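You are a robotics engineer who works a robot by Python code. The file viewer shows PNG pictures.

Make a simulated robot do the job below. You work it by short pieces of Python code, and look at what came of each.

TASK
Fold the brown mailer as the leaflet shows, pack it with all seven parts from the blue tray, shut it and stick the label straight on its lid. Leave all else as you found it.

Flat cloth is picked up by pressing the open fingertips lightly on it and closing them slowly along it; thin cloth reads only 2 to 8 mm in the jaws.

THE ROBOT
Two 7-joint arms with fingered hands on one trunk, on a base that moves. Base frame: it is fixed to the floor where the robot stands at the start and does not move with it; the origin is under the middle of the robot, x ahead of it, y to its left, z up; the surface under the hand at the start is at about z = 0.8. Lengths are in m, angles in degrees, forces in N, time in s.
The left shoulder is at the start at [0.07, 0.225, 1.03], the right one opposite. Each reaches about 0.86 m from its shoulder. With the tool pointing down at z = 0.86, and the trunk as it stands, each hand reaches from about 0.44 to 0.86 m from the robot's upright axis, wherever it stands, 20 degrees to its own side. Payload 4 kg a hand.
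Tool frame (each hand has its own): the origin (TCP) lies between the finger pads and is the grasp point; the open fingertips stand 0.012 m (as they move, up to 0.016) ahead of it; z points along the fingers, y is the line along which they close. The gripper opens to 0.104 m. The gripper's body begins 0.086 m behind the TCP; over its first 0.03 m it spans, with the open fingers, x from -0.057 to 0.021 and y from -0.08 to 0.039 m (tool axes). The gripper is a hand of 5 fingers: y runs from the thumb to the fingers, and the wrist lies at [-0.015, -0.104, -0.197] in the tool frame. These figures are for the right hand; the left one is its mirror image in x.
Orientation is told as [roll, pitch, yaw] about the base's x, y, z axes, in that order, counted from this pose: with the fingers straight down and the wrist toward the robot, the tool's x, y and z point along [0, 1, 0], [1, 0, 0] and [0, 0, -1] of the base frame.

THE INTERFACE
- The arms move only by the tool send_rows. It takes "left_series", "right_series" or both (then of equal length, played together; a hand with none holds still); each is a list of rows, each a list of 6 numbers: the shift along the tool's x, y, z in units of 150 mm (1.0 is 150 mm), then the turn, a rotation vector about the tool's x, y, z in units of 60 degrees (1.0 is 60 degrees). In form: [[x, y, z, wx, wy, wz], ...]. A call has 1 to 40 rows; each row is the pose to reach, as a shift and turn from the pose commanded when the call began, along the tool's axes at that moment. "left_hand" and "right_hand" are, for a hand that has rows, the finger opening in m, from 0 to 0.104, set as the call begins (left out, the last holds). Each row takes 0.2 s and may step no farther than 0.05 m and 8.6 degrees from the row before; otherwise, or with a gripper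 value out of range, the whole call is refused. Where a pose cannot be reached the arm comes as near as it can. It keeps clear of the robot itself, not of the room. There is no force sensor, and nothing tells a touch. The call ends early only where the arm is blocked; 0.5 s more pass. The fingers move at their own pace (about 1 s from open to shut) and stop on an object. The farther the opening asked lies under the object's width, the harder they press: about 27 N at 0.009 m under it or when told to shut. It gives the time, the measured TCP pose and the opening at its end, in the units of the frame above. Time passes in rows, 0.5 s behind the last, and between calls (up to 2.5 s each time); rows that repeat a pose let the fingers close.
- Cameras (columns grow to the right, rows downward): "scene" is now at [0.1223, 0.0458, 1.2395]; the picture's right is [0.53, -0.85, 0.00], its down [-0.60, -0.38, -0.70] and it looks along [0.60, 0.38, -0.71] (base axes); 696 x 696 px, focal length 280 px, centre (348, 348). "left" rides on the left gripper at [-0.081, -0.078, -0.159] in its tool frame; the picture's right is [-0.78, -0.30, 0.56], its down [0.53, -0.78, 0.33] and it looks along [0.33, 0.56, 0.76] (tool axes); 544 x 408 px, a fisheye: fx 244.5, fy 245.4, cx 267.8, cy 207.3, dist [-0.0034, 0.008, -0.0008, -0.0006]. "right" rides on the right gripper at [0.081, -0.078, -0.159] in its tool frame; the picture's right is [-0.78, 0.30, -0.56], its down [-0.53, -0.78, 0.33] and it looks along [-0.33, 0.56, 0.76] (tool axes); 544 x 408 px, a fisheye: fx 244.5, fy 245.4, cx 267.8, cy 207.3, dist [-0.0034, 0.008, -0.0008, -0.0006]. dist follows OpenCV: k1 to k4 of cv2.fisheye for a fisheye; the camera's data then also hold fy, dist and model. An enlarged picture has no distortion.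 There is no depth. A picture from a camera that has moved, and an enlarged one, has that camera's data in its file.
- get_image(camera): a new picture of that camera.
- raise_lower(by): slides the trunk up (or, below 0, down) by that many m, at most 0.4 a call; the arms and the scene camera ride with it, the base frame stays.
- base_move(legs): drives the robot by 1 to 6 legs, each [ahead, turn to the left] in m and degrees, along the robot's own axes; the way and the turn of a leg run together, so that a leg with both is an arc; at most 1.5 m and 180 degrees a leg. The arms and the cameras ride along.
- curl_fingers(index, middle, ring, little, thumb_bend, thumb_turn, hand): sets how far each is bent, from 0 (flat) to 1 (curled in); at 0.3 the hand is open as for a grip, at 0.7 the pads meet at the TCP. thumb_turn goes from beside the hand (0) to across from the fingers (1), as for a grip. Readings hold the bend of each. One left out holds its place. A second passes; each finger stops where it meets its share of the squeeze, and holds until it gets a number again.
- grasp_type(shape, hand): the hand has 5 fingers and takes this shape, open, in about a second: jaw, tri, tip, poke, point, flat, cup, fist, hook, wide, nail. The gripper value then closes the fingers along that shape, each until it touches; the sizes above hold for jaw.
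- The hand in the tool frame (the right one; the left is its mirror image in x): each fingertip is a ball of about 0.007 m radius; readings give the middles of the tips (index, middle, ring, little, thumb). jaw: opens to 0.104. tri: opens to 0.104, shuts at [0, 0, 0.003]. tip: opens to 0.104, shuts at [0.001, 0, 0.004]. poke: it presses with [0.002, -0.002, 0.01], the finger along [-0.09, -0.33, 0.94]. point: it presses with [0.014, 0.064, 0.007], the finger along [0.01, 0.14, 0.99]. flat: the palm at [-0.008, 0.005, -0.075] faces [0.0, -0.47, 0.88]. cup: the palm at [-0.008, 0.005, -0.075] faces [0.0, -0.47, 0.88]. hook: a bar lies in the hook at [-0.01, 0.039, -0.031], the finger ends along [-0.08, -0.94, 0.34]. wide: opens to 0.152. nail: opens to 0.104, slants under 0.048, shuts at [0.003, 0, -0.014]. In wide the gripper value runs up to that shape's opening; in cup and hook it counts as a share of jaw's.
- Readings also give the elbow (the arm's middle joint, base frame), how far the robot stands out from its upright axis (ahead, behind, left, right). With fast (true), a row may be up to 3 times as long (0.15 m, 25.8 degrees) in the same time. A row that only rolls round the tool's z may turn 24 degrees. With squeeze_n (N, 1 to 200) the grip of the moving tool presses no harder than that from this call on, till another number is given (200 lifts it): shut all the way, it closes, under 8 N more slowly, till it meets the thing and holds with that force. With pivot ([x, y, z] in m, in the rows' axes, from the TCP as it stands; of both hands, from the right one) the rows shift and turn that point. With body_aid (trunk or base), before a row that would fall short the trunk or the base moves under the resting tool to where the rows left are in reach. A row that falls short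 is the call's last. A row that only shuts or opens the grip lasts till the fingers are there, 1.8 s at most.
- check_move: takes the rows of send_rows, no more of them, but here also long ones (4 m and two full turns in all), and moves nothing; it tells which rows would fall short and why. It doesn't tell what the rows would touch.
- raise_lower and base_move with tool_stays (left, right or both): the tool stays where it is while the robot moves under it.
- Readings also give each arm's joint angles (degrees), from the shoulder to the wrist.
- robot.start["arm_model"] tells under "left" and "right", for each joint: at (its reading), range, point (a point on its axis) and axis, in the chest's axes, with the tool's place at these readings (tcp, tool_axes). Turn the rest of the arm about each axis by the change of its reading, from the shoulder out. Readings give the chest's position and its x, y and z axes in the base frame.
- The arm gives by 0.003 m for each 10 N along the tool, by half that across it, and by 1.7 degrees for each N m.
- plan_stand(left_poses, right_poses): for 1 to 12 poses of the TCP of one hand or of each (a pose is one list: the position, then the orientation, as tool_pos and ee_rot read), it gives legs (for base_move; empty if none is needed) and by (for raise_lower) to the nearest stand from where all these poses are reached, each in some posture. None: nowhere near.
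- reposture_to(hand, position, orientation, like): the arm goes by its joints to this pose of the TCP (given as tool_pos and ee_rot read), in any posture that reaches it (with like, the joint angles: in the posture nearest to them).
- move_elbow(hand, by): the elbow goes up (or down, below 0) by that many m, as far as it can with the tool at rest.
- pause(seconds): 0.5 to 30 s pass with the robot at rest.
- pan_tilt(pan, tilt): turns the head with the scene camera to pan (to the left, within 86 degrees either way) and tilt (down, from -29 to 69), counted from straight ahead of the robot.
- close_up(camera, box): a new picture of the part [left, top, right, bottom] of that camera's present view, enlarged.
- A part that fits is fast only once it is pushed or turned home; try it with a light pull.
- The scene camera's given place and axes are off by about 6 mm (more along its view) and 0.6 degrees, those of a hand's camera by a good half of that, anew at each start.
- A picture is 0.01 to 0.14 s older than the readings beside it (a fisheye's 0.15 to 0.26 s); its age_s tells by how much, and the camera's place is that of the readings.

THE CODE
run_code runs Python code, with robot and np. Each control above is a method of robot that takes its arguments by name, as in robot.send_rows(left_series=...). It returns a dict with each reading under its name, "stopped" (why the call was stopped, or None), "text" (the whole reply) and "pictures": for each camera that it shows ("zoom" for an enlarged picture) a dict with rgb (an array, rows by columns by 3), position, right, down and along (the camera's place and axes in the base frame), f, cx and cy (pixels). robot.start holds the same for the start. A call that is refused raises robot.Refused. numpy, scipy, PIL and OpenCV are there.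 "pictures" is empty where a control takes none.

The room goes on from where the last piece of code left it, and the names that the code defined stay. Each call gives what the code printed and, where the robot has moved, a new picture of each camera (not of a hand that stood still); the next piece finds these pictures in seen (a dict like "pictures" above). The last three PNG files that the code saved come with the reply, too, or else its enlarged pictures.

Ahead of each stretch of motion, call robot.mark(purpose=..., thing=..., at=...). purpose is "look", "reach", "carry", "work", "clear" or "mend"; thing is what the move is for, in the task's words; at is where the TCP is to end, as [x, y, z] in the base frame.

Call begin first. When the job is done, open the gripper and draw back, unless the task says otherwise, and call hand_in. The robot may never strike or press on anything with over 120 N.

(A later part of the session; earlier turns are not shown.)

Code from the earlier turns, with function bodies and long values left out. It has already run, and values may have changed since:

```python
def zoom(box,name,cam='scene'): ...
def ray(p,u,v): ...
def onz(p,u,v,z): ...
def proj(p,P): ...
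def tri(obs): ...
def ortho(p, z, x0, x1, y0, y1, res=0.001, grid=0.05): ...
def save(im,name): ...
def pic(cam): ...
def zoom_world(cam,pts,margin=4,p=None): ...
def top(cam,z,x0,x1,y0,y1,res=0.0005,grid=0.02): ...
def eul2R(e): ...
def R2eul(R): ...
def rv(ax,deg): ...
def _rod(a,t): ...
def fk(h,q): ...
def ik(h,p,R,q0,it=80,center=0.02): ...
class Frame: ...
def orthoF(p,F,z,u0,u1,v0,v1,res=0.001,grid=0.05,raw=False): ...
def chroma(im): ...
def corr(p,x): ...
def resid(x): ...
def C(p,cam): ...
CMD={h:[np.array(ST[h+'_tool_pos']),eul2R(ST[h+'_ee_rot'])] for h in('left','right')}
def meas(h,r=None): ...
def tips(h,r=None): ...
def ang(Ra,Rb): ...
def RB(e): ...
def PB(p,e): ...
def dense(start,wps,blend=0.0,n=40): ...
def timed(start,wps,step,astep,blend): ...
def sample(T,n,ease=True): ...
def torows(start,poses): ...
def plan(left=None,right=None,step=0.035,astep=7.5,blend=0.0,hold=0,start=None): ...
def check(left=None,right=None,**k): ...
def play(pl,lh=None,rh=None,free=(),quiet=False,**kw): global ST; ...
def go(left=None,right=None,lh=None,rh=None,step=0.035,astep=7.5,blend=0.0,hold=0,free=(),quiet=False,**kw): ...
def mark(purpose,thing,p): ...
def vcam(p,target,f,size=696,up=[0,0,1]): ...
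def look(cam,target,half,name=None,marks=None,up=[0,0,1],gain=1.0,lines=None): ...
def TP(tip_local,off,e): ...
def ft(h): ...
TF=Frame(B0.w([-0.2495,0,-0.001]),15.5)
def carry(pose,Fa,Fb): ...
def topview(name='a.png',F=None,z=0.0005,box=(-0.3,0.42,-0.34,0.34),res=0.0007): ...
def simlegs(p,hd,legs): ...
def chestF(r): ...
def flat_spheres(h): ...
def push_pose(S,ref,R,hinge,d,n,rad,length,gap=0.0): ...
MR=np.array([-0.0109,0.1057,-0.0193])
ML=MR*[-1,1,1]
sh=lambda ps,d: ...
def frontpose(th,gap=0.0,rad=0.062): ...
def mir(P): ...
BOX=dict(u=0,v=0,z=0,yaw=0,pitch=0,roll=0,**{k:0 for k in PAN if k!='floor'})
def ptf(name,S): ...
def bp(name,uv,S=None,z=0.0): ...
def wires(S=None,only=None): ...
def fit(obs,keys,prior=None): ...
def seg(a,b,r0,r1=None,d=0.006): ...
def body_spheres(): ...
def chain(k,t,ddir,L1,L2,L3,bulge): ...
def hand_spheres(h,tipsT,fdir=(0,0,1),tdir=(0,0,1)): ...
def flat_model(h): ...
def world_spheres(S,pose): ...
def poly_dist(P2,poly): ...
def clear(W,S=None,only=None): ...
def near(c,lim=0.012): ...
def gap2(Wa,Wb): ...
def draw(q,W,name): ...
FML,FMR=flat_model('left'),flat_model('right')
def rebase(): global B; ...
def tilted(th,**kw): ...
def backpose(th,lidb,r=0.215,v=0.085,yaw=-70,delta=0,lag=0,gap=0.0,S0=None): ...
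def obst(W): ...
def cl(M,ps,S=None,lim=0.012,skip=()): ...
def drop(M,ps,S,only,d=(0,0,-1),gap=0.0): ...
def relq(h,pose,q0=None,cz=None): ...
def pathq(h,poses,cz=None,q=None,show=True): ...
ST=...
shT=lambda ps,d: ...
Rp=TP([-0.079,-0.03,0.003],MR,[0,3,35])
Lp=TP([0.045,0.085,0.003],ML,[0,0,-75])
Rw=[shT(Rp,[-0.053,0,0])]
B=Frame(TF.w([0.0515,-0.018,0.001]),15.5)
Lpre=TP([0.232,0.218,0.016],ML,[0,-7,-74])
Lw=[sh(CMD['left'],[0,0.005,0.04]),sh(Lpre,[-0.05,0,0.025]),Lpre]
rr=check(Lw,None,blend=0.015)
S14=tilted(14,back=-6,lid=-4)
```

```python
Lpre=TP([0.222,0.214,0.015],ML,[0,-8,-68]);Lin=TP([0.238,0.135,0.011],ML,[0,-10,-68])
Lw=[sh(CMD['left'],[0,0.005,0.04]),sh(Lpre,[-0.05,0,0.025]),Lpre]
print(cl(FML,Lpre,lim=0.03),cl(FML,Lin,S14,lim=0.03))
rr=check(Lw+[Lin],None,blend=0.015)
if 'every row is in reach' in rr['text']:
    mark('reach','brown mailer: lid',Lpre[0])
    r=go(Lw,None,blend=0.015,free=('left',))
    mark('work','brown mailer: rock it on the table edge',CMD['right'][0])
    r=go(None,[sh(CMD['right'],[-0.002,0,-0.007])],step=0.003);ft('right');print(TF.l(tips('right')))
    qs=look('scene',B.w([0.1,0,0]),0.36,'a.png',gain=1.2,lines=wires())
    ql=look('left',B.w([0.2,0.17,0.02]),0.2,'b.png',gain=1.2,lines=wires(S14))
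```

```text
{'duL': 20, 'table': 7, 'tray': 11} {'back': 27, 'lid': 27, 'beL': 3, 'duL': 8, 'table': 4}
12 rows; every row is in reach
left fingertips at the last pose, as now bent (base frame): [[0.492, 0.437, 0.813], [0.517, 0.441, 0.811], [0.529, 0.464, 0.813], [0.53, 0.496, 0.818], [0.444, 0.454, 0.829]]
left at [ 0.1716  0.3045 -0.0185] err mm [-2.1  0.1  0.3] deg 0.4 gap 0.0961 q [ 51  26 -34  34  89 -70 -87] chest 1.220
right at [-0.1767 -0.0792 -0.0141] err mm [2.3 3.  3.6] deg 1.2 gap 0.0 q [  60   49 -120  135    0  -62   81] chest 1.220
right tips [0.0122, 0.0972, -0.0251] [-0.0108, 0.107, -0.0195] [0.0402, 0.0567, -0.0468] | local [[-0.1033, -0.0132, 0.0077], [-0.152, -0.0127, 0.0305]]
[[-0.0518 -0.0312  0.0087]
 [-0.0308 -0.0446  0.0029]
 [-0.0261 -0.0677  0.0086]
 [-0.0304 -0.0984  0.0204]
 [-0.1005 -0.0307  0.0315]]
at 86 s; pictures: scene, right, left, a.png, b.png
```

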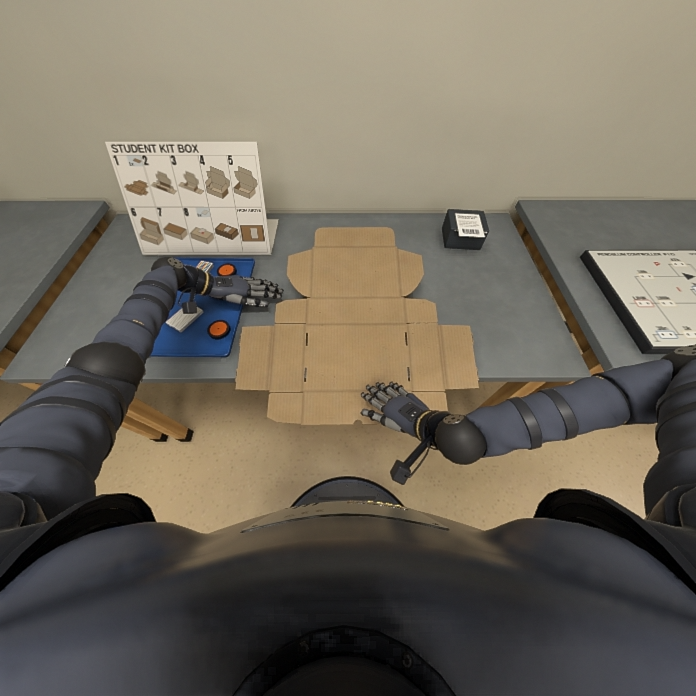

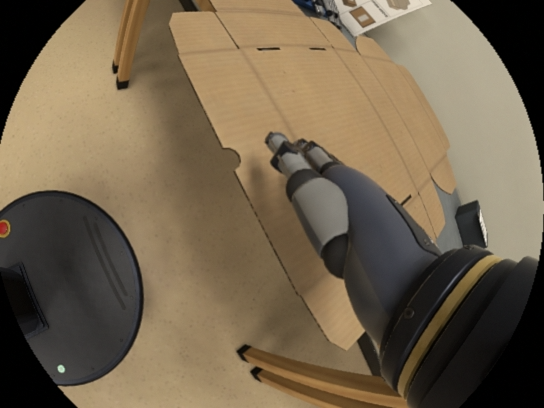

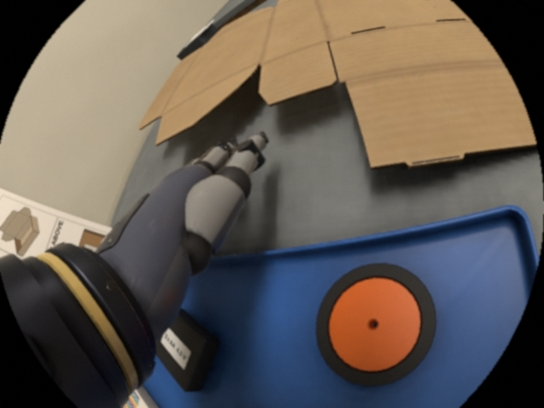

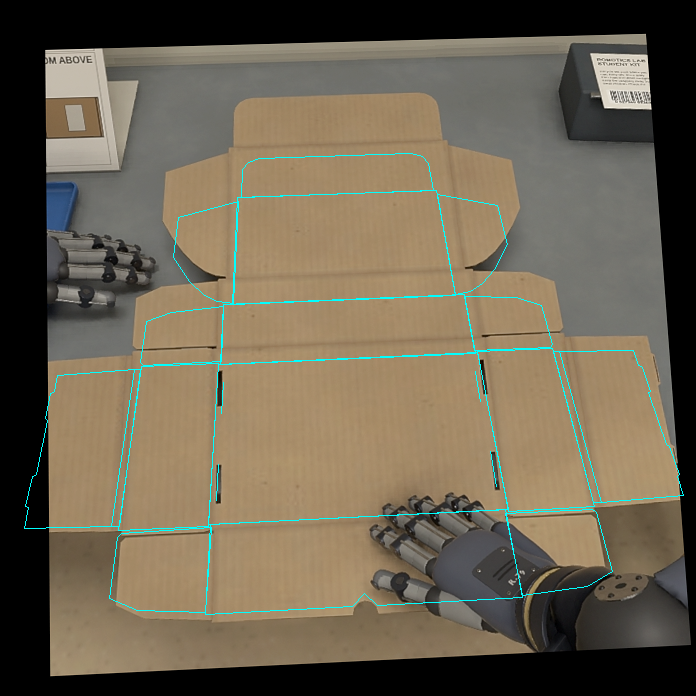

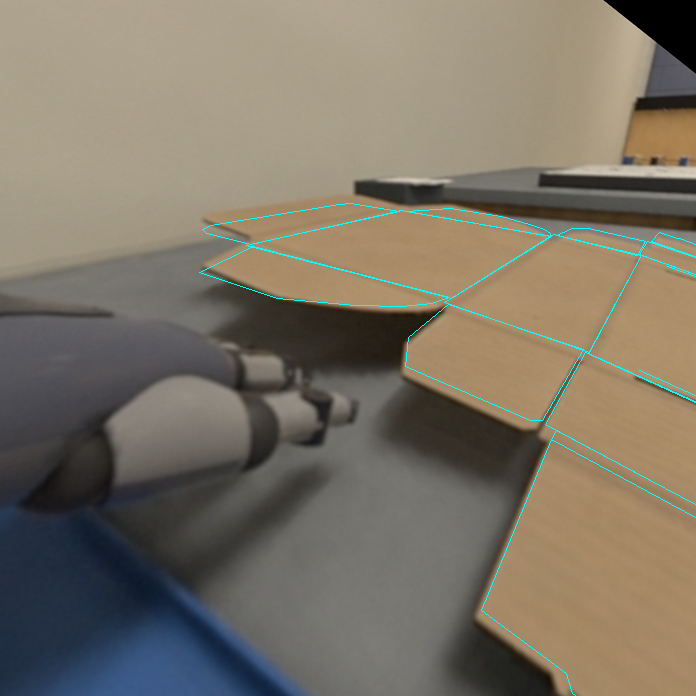

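```python
ob=[(qs,220,372,'floor',(0.0635,0.1267)),(qs,218,503,'floor',(-0.0635,0.1267)),(qs,482,360,'floor',(0.0635,-0.1267)),(qs,497,490,'floor',(-0.0635,-0.1267)),
(qs,166,172,'duL',(0.303,0.191)),(qs,512,160,'duR',(0.303,-0.191)),(qs,229,148,'lid',(0.334,0.1215)),(qs,447,140,'lid',(0.334,-0.1215)),(qs,647,338,'inR',(0.081,-0.294)),(qs,135,298,'beL',(0.146,0.212)),(qs,555,281,'beR',(0.146,-0.212)),(qs,213,621,'front',(-0.1645,0.131)),
(ql,203,267,'duL',(0.303,0.191)),(ql,403,375,'beL',(0.146,0.212)),(ql,474,616,'inL',(0.081,0.294)),(ql,445,308,'lid',(0.166,0.122)),(ql,636,377,'floor',(0.0635,0.1267))]
BOX.update({k:S14[k] for k in('u','v','z','pitch')})
fit(ob,['u','v','z','yaw','pitch','roll','front','back','lid'])
print(B.l(bp('duL',[(0.238,0.191),(0.303,0.191)])),B.l(bp('beL',[(0.146,0.212)])))
print(cl(FML,Lin,lim=0.03))
```

```text
{'u': -0.0016, 'v': 0.0004, 'z': 0.0104, 'yaw': -0.3, 'pitch': -15.4, 'roll': -1.3, 'front': -6.3, 'back': -7.6, 'lid': 4.1} res mm [ 0.9  0.3  2.3  1.7  5.3  1.3  4.4  2.1  3.9  5.3  2.4  0.4 10.   0.9  2.6  3.3  0.5]
[[0.2331 0.1899 0.0547]
 [0.2967 0.1895 0.0681]] [[0.1431 0.2115 0.0368]]
{'back': 26, 'beL': 2, 'duL': 9, 'table': 4}
at 86 s; pictures: none, as the robot has not moved
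```

```python
Lin=TP([0.239,0.138,0.0115],ML,[0,-10,-68])
mark('reach','brown mailer: lid',Lin[0])
r=go([Lin],None,step=0.02)
Rpin=TP([0.0,-0.05,-0.004],MR,[0,0,50])
Rw=[sh(CMD['right'],[0,0,0.03]),sh(Rpin,[-0.01,0,0.045]),sh(Rpin,[0,0,0.025]),Rpin]
mark('reach','brown mailer: floor',Rpin[0])
r=go(None,Rw,step=0.014,blend=0.008);ft('right')
BOX.update(z=0,pitch=0,roll=0,front=0,back=14,lid=2)
qs=look('scene',B.w([0.1,0,0]),0.36,'a.png',gain=1.2,lines=wires())
ql=look('left',B.w([0.15,0.15,0.02]),0.2,'b.png',gain=1.2,lines=wires())
qr=look('right',B.w([0.15,0.08,0.02]),0.25,'c.png',gain=1.2,lines=wires())
```

```text
left at [ 0.1911  0.2281 -0.0262] err mm [-0.   0.8 -0.3] deg 0.2 gap 0.0961 q [ 52  19 -34  31  87 -65 -85] chest 1.220
right at [-0.0744 -0.1221 -0.0183] err mm [1.9 1.8 5. ] deg 1.5 gap 0.0 q [  74   55 -123  118   17  -26   57] chest 1.219
right tips [0.0122, 0.097, -0.0256] [-0.0123, 0.11, -0.0245] [0.0402, 0.0567, -0.0468] | local [[-0.022, -0.0405, 0.0098], [-0.0697, -0.0537, 0.0298]]
at 91 s; pictures: scene, right, left, a.png, b.png, c.png
```

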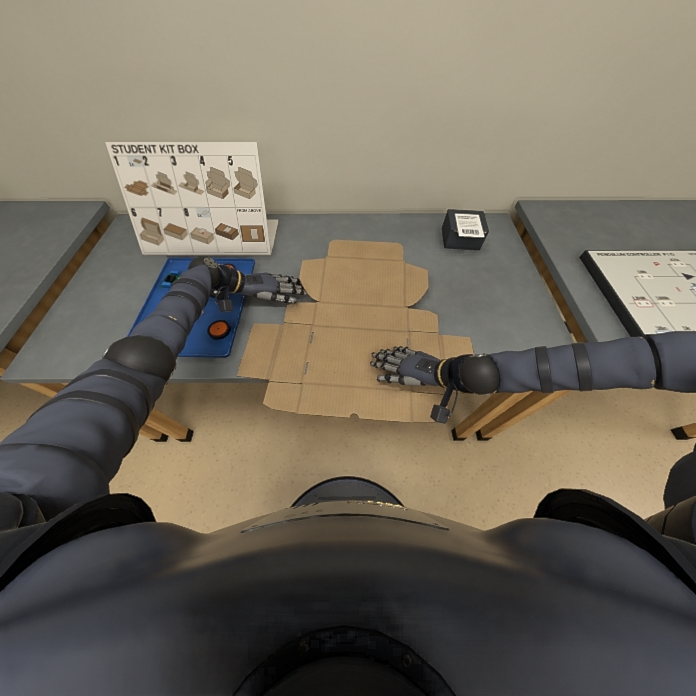

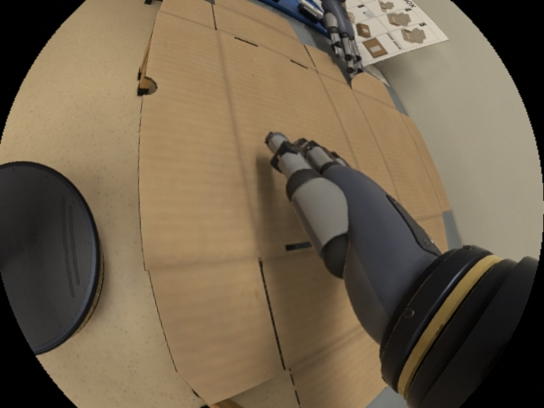

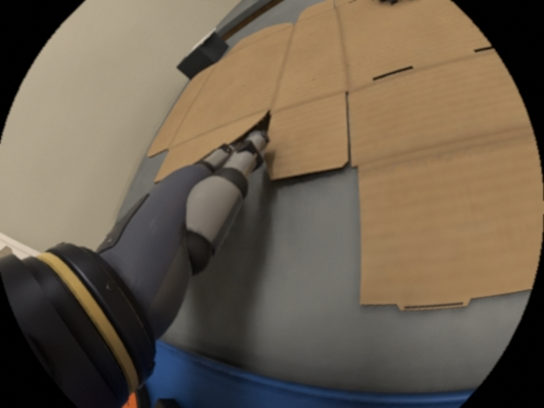

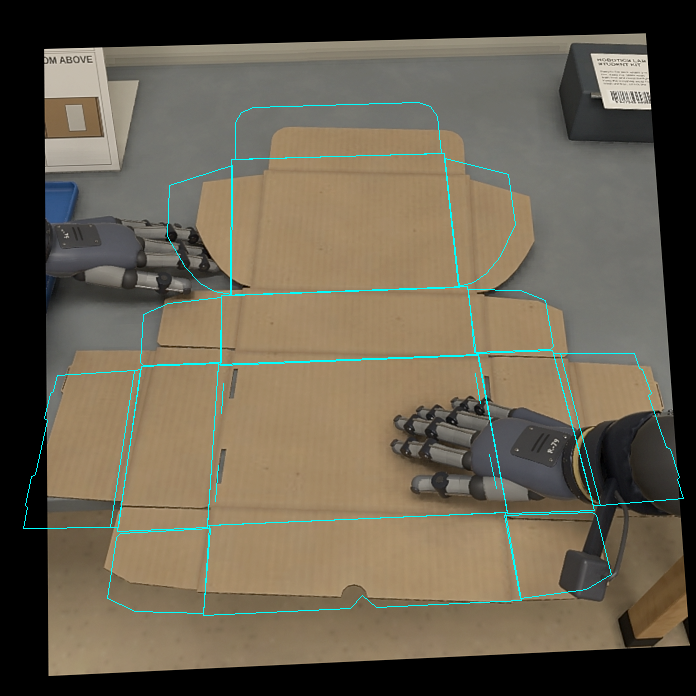

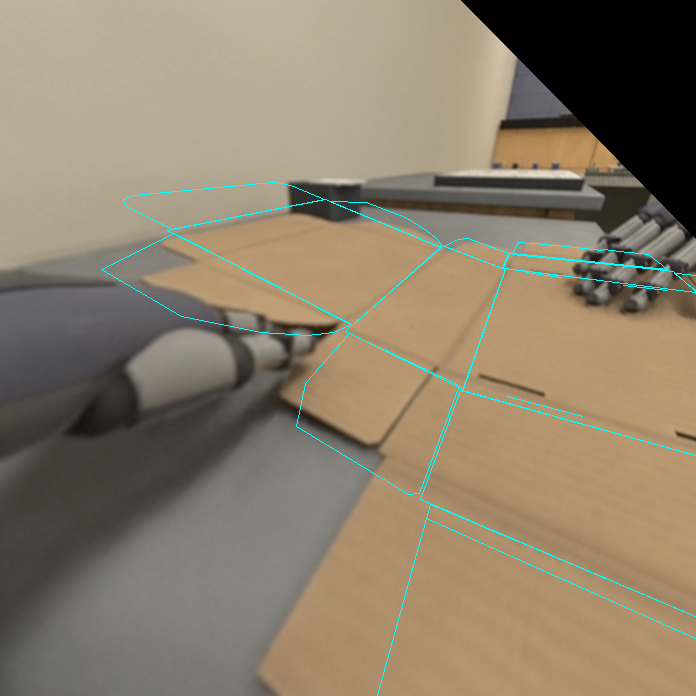

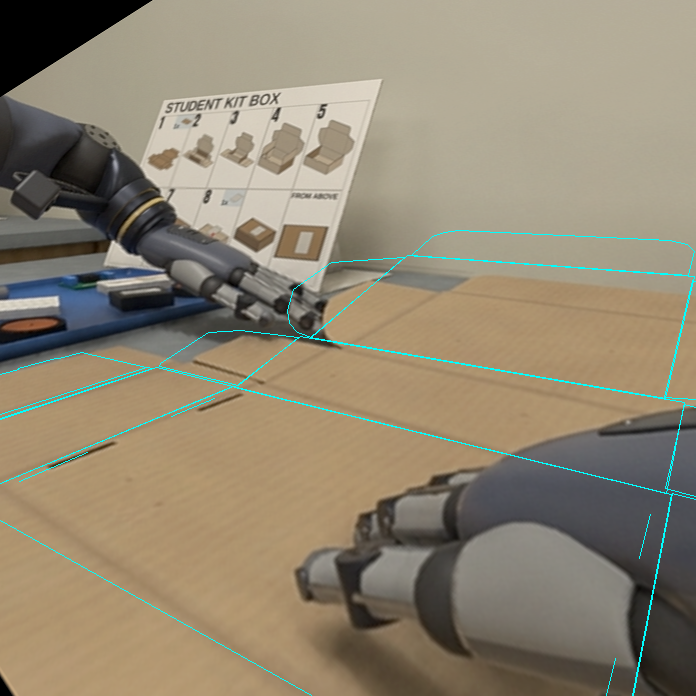

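```python
ob=[(qs,236,369,'floor',(0.0635,0.1267)),(qs,233,399,'floor',(0.028,0.1267)),(qs,224,449,'floor',(-0.028,0.1267)),(qs,221,484,'floor',(-0.0635,0.1267)),(qs,486,377,'floor',(0.0635,-0.1267)),
(qs,204,182,'duL',(0.303,0.191)),(qs,530,197,'duR',(0.303,-0.191)),(qs,264,171,'lid',(0.334,0.1215)),(qs,469,175,'lid',(0.334,-0.1215)),(qs,652,369,'inR',(0.081,-0.294)),(qs,75,351,'inL',(0.081,0.294)),(qs,563,312,'beR',(0.146,-0.212)),(qs,205,591,'front',(-0.1645,0.131)),(qs,249,287,'lid',(0.166,0.122)),
(ql,140,279,'duL',(0.303,0.191)),(ql,279,397,'beL',(0.146,0.212)),(ql,257,674,'inL',(0.081,0.294)),(ql,480,376,'floor',(0.0635,0.1267)),(ql,544,395,'floor',(0.028,0.1267))]
fit(ob,['u','v','yaw','front','back','lid','duL'])
rebase();print(TF.l(B.o),B.deg-15.5)
print(B.l(tips('left')),B.l(tips('right')),cl(FML,meas('left'),lim=0.03))
qa=look('left',tips('left')[1],0.07,'a.png',gain=1.6);qb=look('right',tips('left')[1],0.08,'b.png',gain=1.6);qc=look('scene',tips('left')[1],0.08,'c.png',gain=1.6)
```

```text
{'u': 0.0052, 'v': -0.007, 'yaw': -4.8, 'front': 0.2, 'back': 7.1, 'lid': -0.5, 'duL': 10.2} res mm [1.  0.5 1.1 0.9 1.8 0.8 0.4 1.7 0.5 2.8 2.3 1.5 5.8 2.6 1.6 0.8 0.6 0.8 1. ]
[ 0.0567 -0.025   0.001 ] -4.846772115069275
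[[0.1963 0.1646 0.0135]
 [0.2202 0.1647 0.0065]
 [0.2368 0.1824 0.0144]
 [0.2448 0.2146 0.0187]
 [0.1501 0.1876 0.0296]] [[-0.0242 -0.0356  0.0098]
 [ 0.0033 -0.0391  0.0091]
 [ 0.0134 -0.0605  0.0096]
 [ 0.0187 -0.0919  0.0196]
 [-0.0707 -0.0529  0.0298]] {'lid': 30, 'beL': 12, 'duL': -4, 'table': 4}
at 91 s; pictures: a.png, b.png, c.png
```

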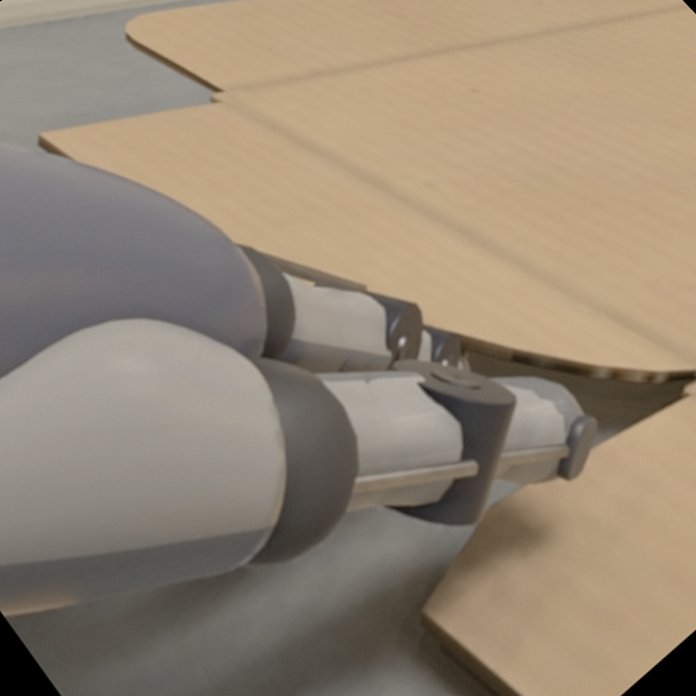

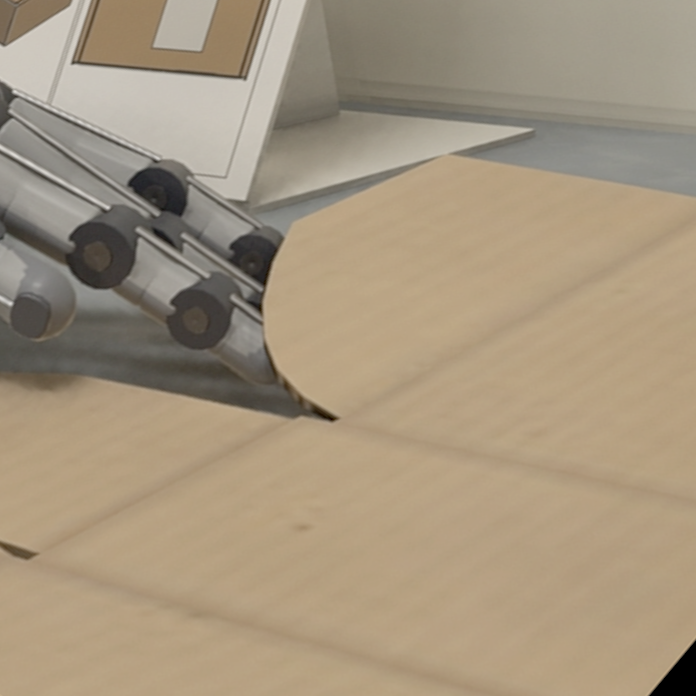

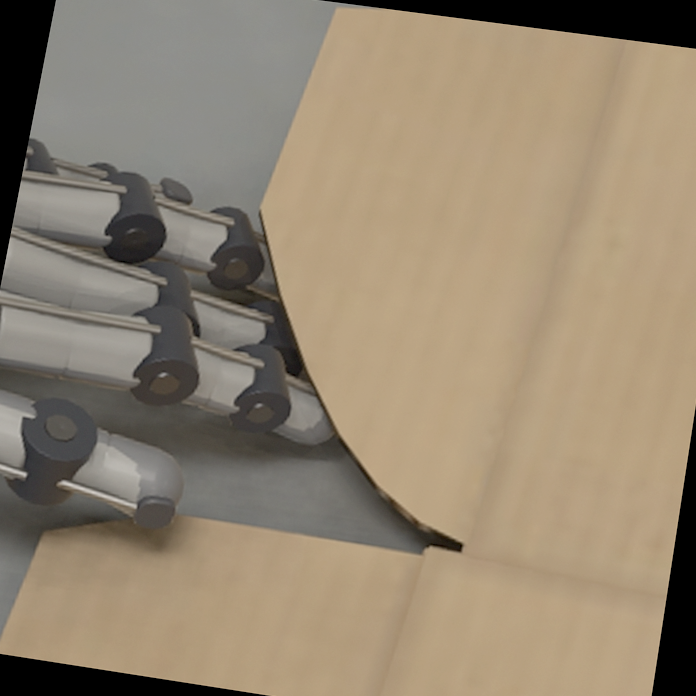

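```python
def backpose(th,lidb,du,r,v,yaw,delta,lag):
    S=dict(BOX);S.update(back=th,lid=lidb,duL=du)
    Rp,t=ptf('lid',S);R=B.R@Rp@rv([0,1,0],lag)@eul2R([0,-28+delta,yaw])
    ps=(B.w(Rp@np.array([r,v,-0.08])+t)-R@ML,R)
    return drop(FML[:70],ps,S,['duL','lid'],d=Rp[:,2]),S
Rl=ptf('lid',BOX)[0];print(R2eul(Rl.T@B.R.T@CMD['left'][1]),len(flat_spheres('left')))
KEY=[(10,2,12,0.226,0.150,-63,19,8),(18,5,18,0.236,0.135,-66,18,12),(30,7,18,0.245,0.12,-74,12,14),(45,8,14,0.245,0.108,-86,5,14),(70,8,8,0.235,0.095,-102,-2,16),(90,8,5,0.23,0.09,-112,-6,20),(118,8,4,0.23,0.09,-120,-8,28)]
q=ST['left_joint angles'];WRp=world_spheres(FMR,meas('right'));BP=[]
for k in KEY:
    ps,S=backpose(*k);BP.append(ps);q,er,mg,P=relq('left',ps,q)
    print(k[0],'tip',B.l(ps[0]+ps[1]@ML),q.round().astype(int),'%.3f'%er,cl(FML,ps,S,0.015),'R:',near({kk:x for kk,x in clear(WRp,S).items() if kk in('back','lid','duR','beR','tuck')},0.03))
```

```text
[ -5.9457  -6.9635 -62.2752] 96
10 tip [0.2268 0.15   0.01  ] [ 49  18 -30  35  83 -62 -85] 0.000 {'beL': 3, 'duL': 0, 'table': 3} R: {}
18 tip [0.2336 0.135  0.0345] [ 48  17 -27  37  83 -61 -92] 0.000 {'lid': 6, 'beL': 9, 'duL': 0} R: {}
30 tip [0.2289 0.12   0.0726] [  51   13  -17   29   86  -66 -116] 0.000 {'lid': 1, 'duL': -7} R: {}
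45 tip [0.2032 0.108  0.1088] [  61   10   -7   10   84  -75 -147] 0.000 {'lid': 1, 'duL': -3} R: {}
70 tip [0.142  0.095  0.1384] [  49   17  -19   45   94  -79 -152] 0.000 {'lid': 0, 'duL': 0} R: {}
90 tip [0.0917 0.09   0.1441] [  42   24  -24   69   94  -75 -154] 0.000 {'lid': 0, 'duL': 2} R: {}
118 tip [0.024  0.09   0.1302] [  27   35  -24   98   91  -63 -159] 0.000 {'lid': 0, 'duL': 4} R: {}
at 91 s; pictures: none, as the robot has not moved
```

```python
KEY=[(10,2,12,0.226,0.150,-63,19,8),(18,5,18,0.234,0.135,-65,18,12),(30,7,18,0.240,0.12,-69,14,15),(45,8,16,0.24,0.108,-76,8,18),(70,8,10,0.235,0.095,-94,0,22),(90,8,5,0.23,0.09,-108,-5,25),(118,8,4,0.23,0.09,-118,-8,32)]
KA=np.array(KEY,float)
def bkey(th): return [np.interp(th,KA[:,0],KA[:,j]) for j in range(8)]
q=ST['left_joint angles'];BP={}
for th in[10,14,18,24,30,37,45,53,61,70,80,90,100,110,118]:
    ps,S=backpose(*bkey(th));BP[th]=ps;q,er,mg,P=relq('left',ps,q)
    print(th,q.round().astype(int),'%.3f'%er,cl(FML,ps,S,0.008))
rr=check([BP[t] for t in BP],None,step=0.02,astep=6)
if 'every row is in reach' in rr['text']:
    mark('work','brown mailer: back wall',BP[70][0])
    r=go([BP[t] for t in BP if t<=70],None,step=0.016,astep=5.5);ft('left');ft('right')
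    BOX.update(back=70,lid=8,duL=10)
    qs=look('scene',B.w([0.08,0,0.08]),0.33,'a.png',gain=1.2,lines=wires())
    qr=look('right',B.w([0.12,0.08,0.1]),0.3,'c.png',gain=1.2,lines=wires())
```

```text
10 [ 49  18 -30  35  83 -62 -85] 0.000 {'beL': 3, 'duL': 0, 'table': 3}
14 [ 48  17 -28  37  82 -61 -87] 0.000 {'beL': 4, 'duL': 0}
18 [ 46  17 -27  40  82 -60 -90] 0.000 {'lid': 6, 'beL': 7, 'duL': 0}
24 [ 45  17 -23  42  84 -60 -97] 0.000 {'lid': 4, 'duL': -4}
30 [  43   16  -20   43   85  -60 -104] 0.000 {'lid': 2, 'duL': -8}
37 [  43   15  -16   43   88  -62 -114] 0.000 {'lid': 1, 'duL': -9}
45 [  43   14  -12   42   90  -66 -124] 0.000 {'lid': 0, 'duL': -7}
53 [  44   14  -11   42   91  -70 -133] 0.000 {'lid': 0, 'duL': -6}
61 [  45   14  -12   43   93  -74 -140] 0.000 {'lid': 0, 'duL': -5}
70 [  45   16  -15   48   94  -77 -145] 0.000 {'lid': 0, 'duL': -4}
80 [  43   19  -18   56   95  -77 -149] 0.000 {'lid': 0, 'duL': -3}
90 [  41   22  -21   66   95  -77 -152] 0.000 {'lid': 0, 'duL': 0}
100 [  37   26  -21   77   94  -74 -154] 0.000 {'lid': 0, 'duL': 1}
110 [  32   30  -22   87   93  -70 -156] 0.000 {'lid': 0, 'duL': 3}
118 [  28   33  -22   94   92  -66 -158] 0.000 {'lid': 0, 'duL': 5}
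22 rows; every row is in reach
left fingertips at the last pose, as now bent (base frame): [[0.34, 0.358, 0.917], [0.344, 0.338, 0.93], [0.339, 0.335, 0.954], [0.342, 0.347, 0.986], [0.333, 0.411, 0.911]]
left at [0.199  0.1814 0.0959] err mm [ 0.7  1.6 -0.3] deg 0.3 gap 0.0961 q [  46   19  -22   47  102  -73 -146] chest 1.220
left tips [-0.011, 0.0968, -0.0251] [0.0105, 0.1049, -0.0207] [-0.0413, 0.0566, -0.0468] | local [[0.1341, 0.1084, 0.1201], [0.1187, 0.1562, 0.098]]
right tips [0.012, 0.096, -0.0238] [-0.0111, 0.1064, -0.0195] [0.0402, 0.0567, -0.0468] | local [[-0.0254, -0.0373, 0.0118], [-0.0716, -0.0541, 0.0329]]
at 96 s; pictures: scene, left, a.png, c.png
```

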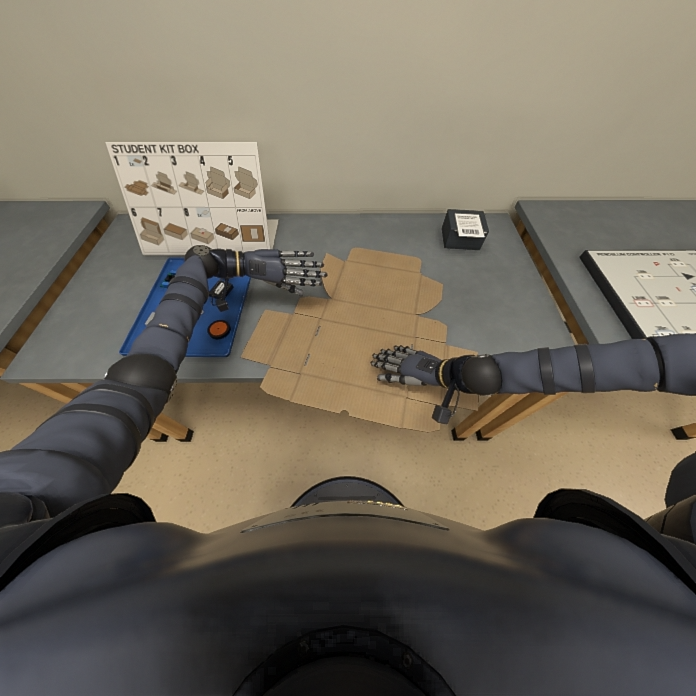

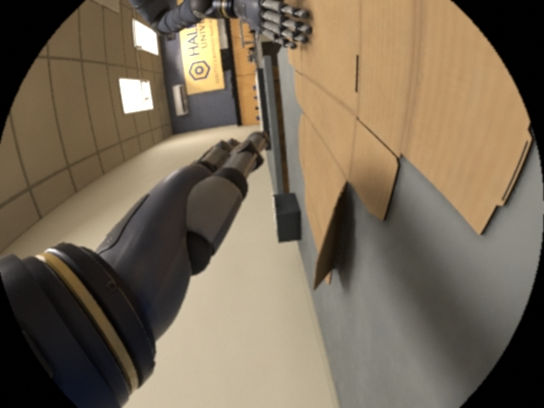

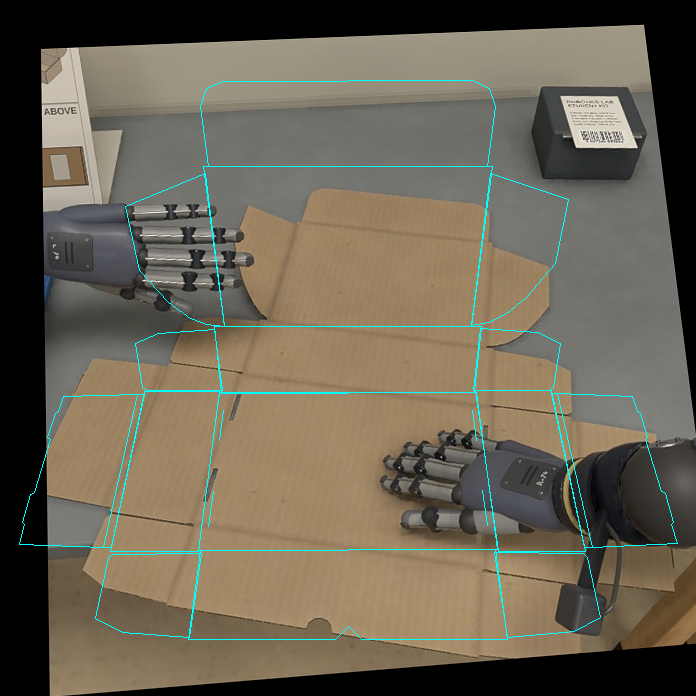

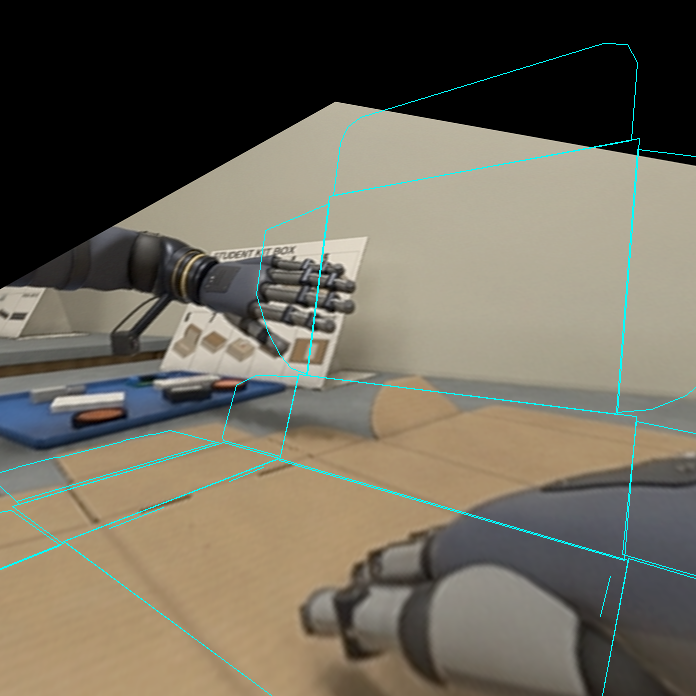

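```python
save(qs['rgb'],'a.png')
ql=look('left',B.w([0.2,0.1,0.02]),0.2,'b.png',gain=1.3)
qr=look('right',B.w([0.2,0.08,0.02]),0.2,'c.png',gain=1.3)
print(B.l(meas('right')[0]),B.l(CMD['right'][0]),ang(meas('right')[1],CMD['right'][1]))
```

```text
[-0.0698 -0.1219 -0.0163] [-0.0713 -0.1234 -0.0233] 2.614989691838558
at 96 s; pictures: a.png, b.png, c.png
```

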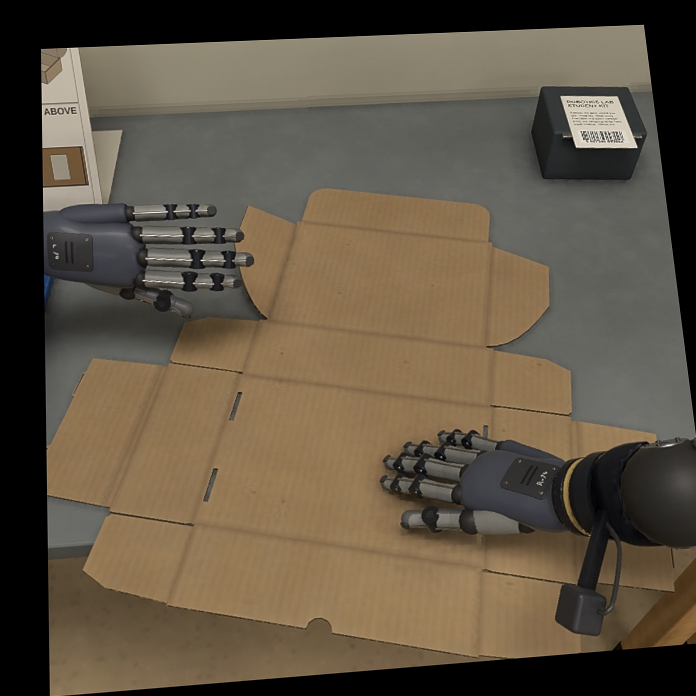

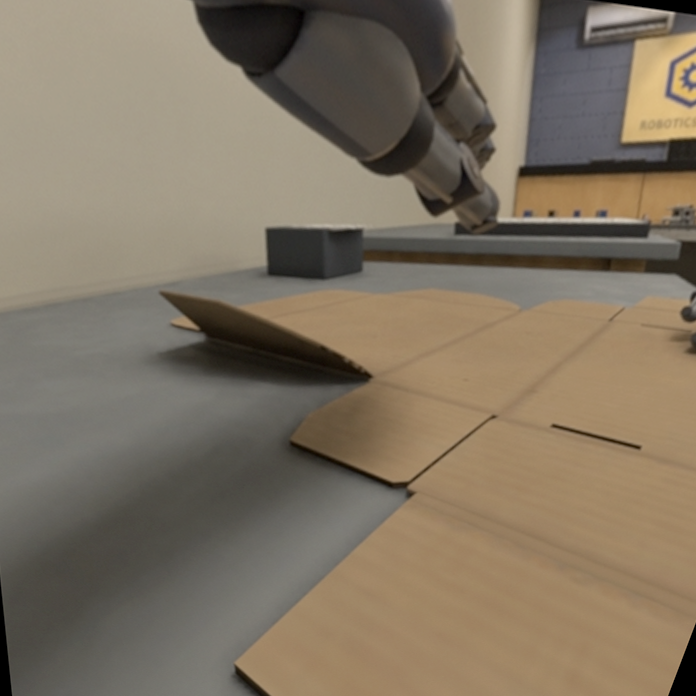

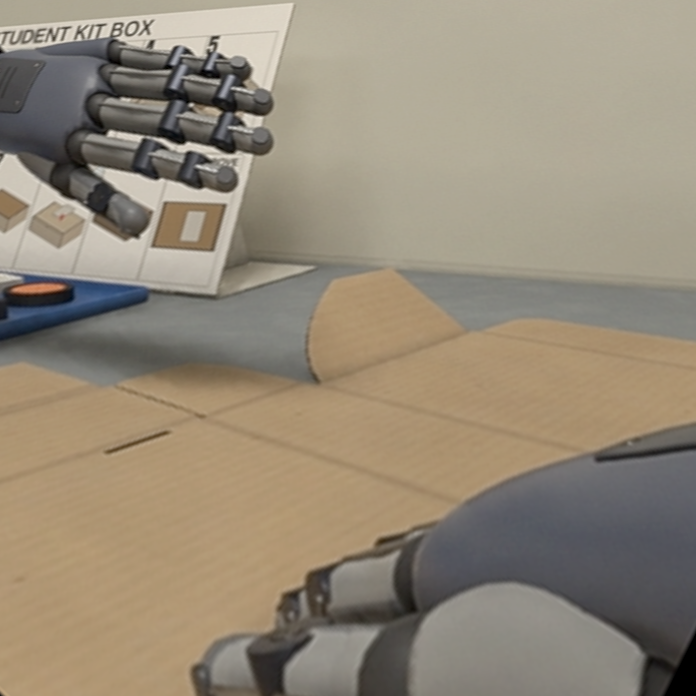

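```python
ob=[(qs,240,392,'floor',(0.0635,0.1267)),(qs,232,420,'floor',(0.028,0.1267)),(qs,215,468,'floor',(-0.028,0.1267)),(qs,206,502,'floor',(-0.0635,0.1267)),(qs,486,425,'floor',(0.0635,-0.1267)),
(qs,247,206,'duL',(0.303,0.191)),(qs,549,268,'duR',(0.303,-0.191)),(qs,298,220,'lid',(0.334,0.1215)),(qs,492,242,'lid',(0.334,-0.1215)),(qs,93,359,'inL',(0.081,0.294)),(qs,571,371,'beR',(0.146,-0.212)),(qs,167,605,'front',(-0.1645,0.131)),(qs,268,319,'lid',(0.166,0.122)),
(ql,161,293,'duL',(0.303,0.191)),(ql,291,440,'beL',(0.146,0.212)),(ql,236,666,'inL',(0.081,0.294)),(ql,552,425,'floor',(0.0635,0.1267)),(ql,641,447,'floor',(0.028,0.1267)),(ql,371,377,'lid',(0.166,0.122)),
(qr,388,268,'duL',(0.303,0.191)),(qr,332,281,'duL',(0.238,0.191)),(qr,319,381,'lid',(0.166,0.122)),(qr,466,331,'lid',(0.33,0.122))]
BOX.update(back=5,lid=0,duL=50)
fit(ob,['u','v','yaw','front','back','lid','duL'])
rebase();print(TF.l(B.o),B.deg-15.5,B.l(bp('lid',[(0.166,0.122),(0.33,0.122)])),B.l(tips('right')))
```

```text
{'u': 0.0035, 'v': -0.0031, 'yaw': -9.3, 'front': 3.4, 'back': 1.4, 'lid': -1.5, 'duL': 37.9} res mm [0.5 0.6 1.4 0.5 0.2 0.9 2.4 1.5 0.6 0.5 0.4 0.6 0.7 3.  1.6 2.4 2.5 2.9 2.4 1.5 0.6 1.2 3.5]
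[ 0.0599 -0.0284  0.001 ] -14.169321912362609 [[0.166  0.122  0.0019]
 [0.33   0.122  0.0014]] [[-0.023  -0.0384  0.0118]
 [ 0.0024 -0.0389  0.008 ]
 [ 0.0173 -0.0559  0.0115]
 [ 0.0288 -0.086   0.023 ]
 [-0.0659 -0.0625  0.0329]]
at 96 s; pictures: none, as the robot has not moved
```

```python
def TT(tip,off,e):
    R=TF.R@eul2R(e);return (TF.w(tip)-R@np.array(off),R)
Rh=PB([-0.015,-0.105,0.03],[0,0,90])
Rw=[sh(CMD['right'],[0,0,0.04]),Rh]
Lh=TT([-0.135,0.04,0.06],ML,[0,-6,-42])
Lw=[TT([0.08,0.11,0.13],ML,[0,-5,-75]),Lh]
pl=plan(Lw,Rw,blend=0.02)
print([cl(FML,p,lim=0.01) for p in pl['left']]);print(min(gap2(world_spheres(FML,a),world_spheres(FMR,b)) for a,b in zip(pl['left'],pl['right'])))
rr=check(Lw,Rw,blend=0.02)
if 'every row is in reach' in rr['text']:
    mark('mend','brown mailer: floor and front wall',Rh[0])
    r=play(pl,free=('left','right'))
    ST=robot.grasp_type(shape='wide',hand='right');print(ST['right_fingertips'],ST['right_finger_gap'],ST['right_bend'])
    ql=look('left',B.w([-0.0,-0.1,0.05]),0.2,'b.png',gain=1.3)
```

```text
[{}, {}, {}, {}, {}, {}, {}, {}, {}, {}, {}, {}, {}, {}, {}, {}, {}, {}, {}, {}]
0.11004817654267843
20 rows; left hand would fall short: row 17, 18, 19, 20 (row 17: joint 4 at its end (1 is at the shoulder); short by 0.017 m and 2.0 degrees; the last pose is in reach with the trunk moved by 0.05 m; with body_aid the robot looks for a place from which the rows are in reach)
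left fingertips at the last pose, as now bent (base frame): [[0.11, 0.24, 0.863], [0.129, 0.255, 0.859], [0.131, 0.279, 0.862], [0.118, 0.309, 0.868], [0.06, 0.232, 0.881]]
right fingertips at the last pose, as now bent (base frame): [[0.31, 0.231, 0.853], [0.332, 0.242, 0.849], [0.353, 0.234, 0.852], [0.377, 0.213, 0.866], [0.282, 0.192, 0.876]]
at 96 s; pictures: scene
```

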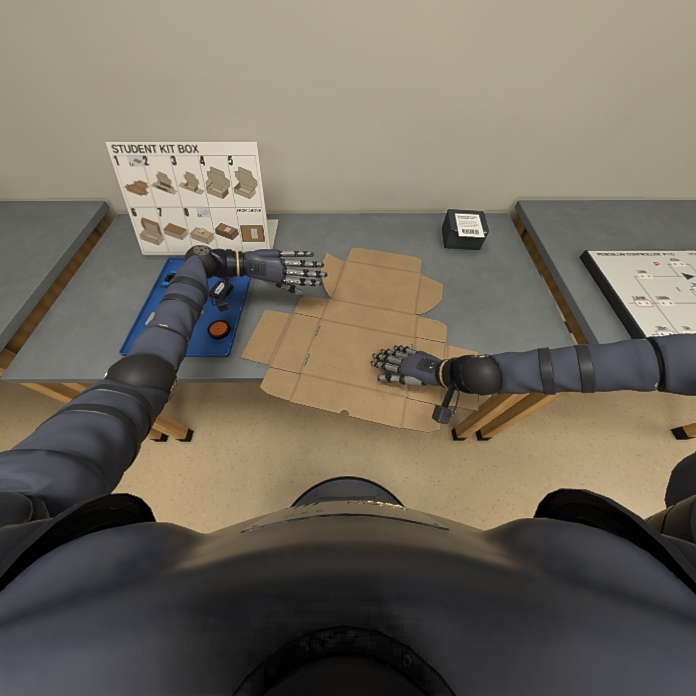

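```python
Lh=TT([-0.15,-0.04,0.02],ML,[0,-8,-52])
Lw=[TT([0.06,0.1,0.12],ML,[0,-8,-78]),TT([-0.1,0.0,0.06],ML,[0,-8,-60]),Lh]
pl=plan(Lw,Rw,blend=0.03)
print([cl(FML,p,lim=0.01) for p in pl['left']]);print(min(gap2(world_spheres(FML,a),world_spheres(FMR,b)) for a,b in zip(pl['left'],pl['right'])))
rr=check(Lw,Rw,blend=0.03)
if 'every row is in reach' in rr['text']:
    mark('mend','brown mailer: floor and front wall',Rh[0])
    r=play(pl,free=('left','right'))
    ST=robot.grasp_type(shape='wide',hand='right');print(ST['right_fingertips'],ST['right_finger_gap'],ST['right_bend'])
    ql=look('left',B.w([-0.0,-0.1,0.05]),0.2,'b.png',gain=1.3)
```

```text
[{}, {}, {}, {}, {}, {}, {}, {}, {}, {}, {}, {}, {}, {}, {}, {}, {}, {}, {}, {}]
0.07918220109956547
20 rows; every row is in reach
left fingertips at the last pose, as now bent (base frame): [[0.115, 0.163, 0.822], [0.136, 0.174, 0.819], [0.142, 0.197, 0.822], [0.134, 0.229, 0.827], [0.064, 0.163, 0.839]]
right fingertips at the last pose, as now bent (base frame): [[0.31, 0.231, 0.853], [0.332, 0.242, 0.849], [0.353, 0.234, 0.852], [0.377, 0.213, 0.866], [0.282, 0.192, 0.876]]
left at [-0.2882 -0.0088 -0.0155] err mm [-0.2 -0.  -0.7] deg 0.2 gap 0.0961 q [-32  29 -42 136   0 -49  -4] chest 1.220
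right at [-0.0146 -0.1043  0.0296] err mm [ 0.4  0.7 -0.4] deg 0.2 gap 0.0 q [  95   45 -134  108  102  -16  -30] chest 1.220
[[0.006, 0.0825, -0.0141], [-0.0107, 0.084, -0.0134], [-0.0272, 0.0848, -0.017], [-0.0474, 0.0766, -0.0381], [0.0107, -0.0739, -0.0086]] 0.1273 [0.14, 0.15, 0.12, 0.0, 0.02, 0.77]
at 102 s; pictures: scene, right, left, b.png
```

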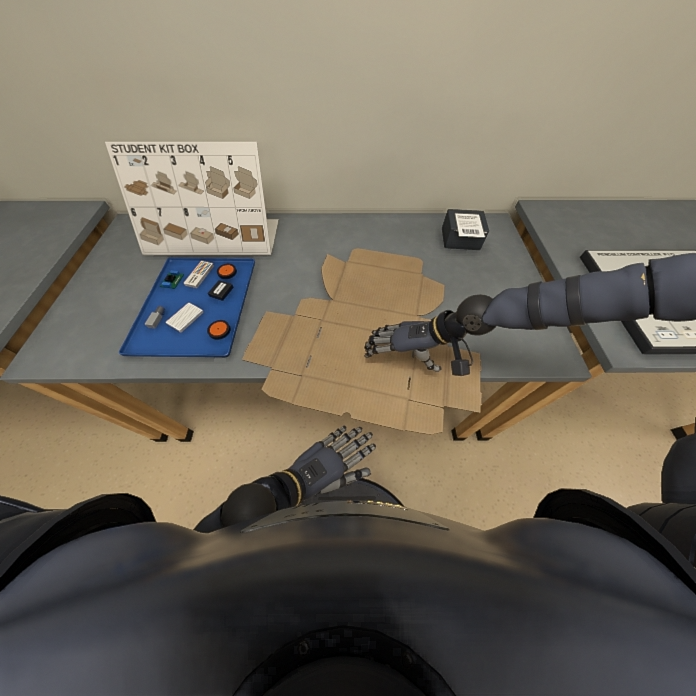

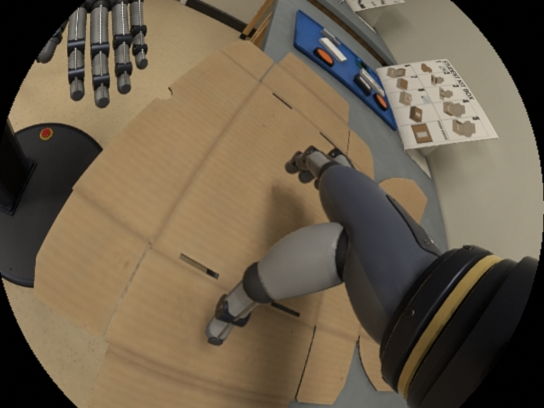

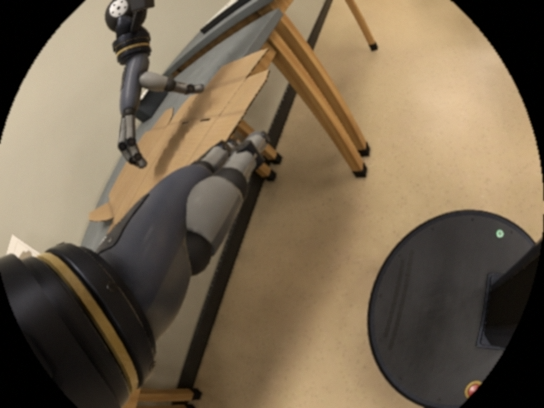

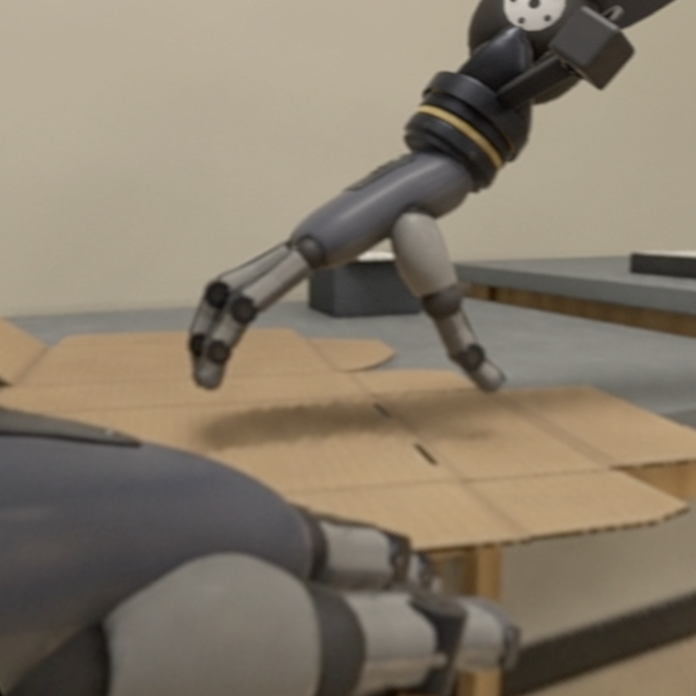

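```python
ST=robot.curl_fingers(index=0.0,middle=0.0,ring=0.0,little=0.0,hand='right');print(ST['right_fingertips'],ST['right_bend'])
qw=look('left',B.w([-0.0,-0.1,0.05]),0.2,'b.png',gain=1.3)
```

```text
[[0.0117, 0.096, -0.0247], [-0.0111, 0.0934, -0.0097], [-0.0328, 0.0961, -0.0223], [-0.0539, 0.0773, -0.037], [0.0023, -0.0843, -0.0145]] [0.0, 0.09, 0.02, 0.0, 0.0, 1.0]
at 103 s; pictures: scene, right, b.png
```

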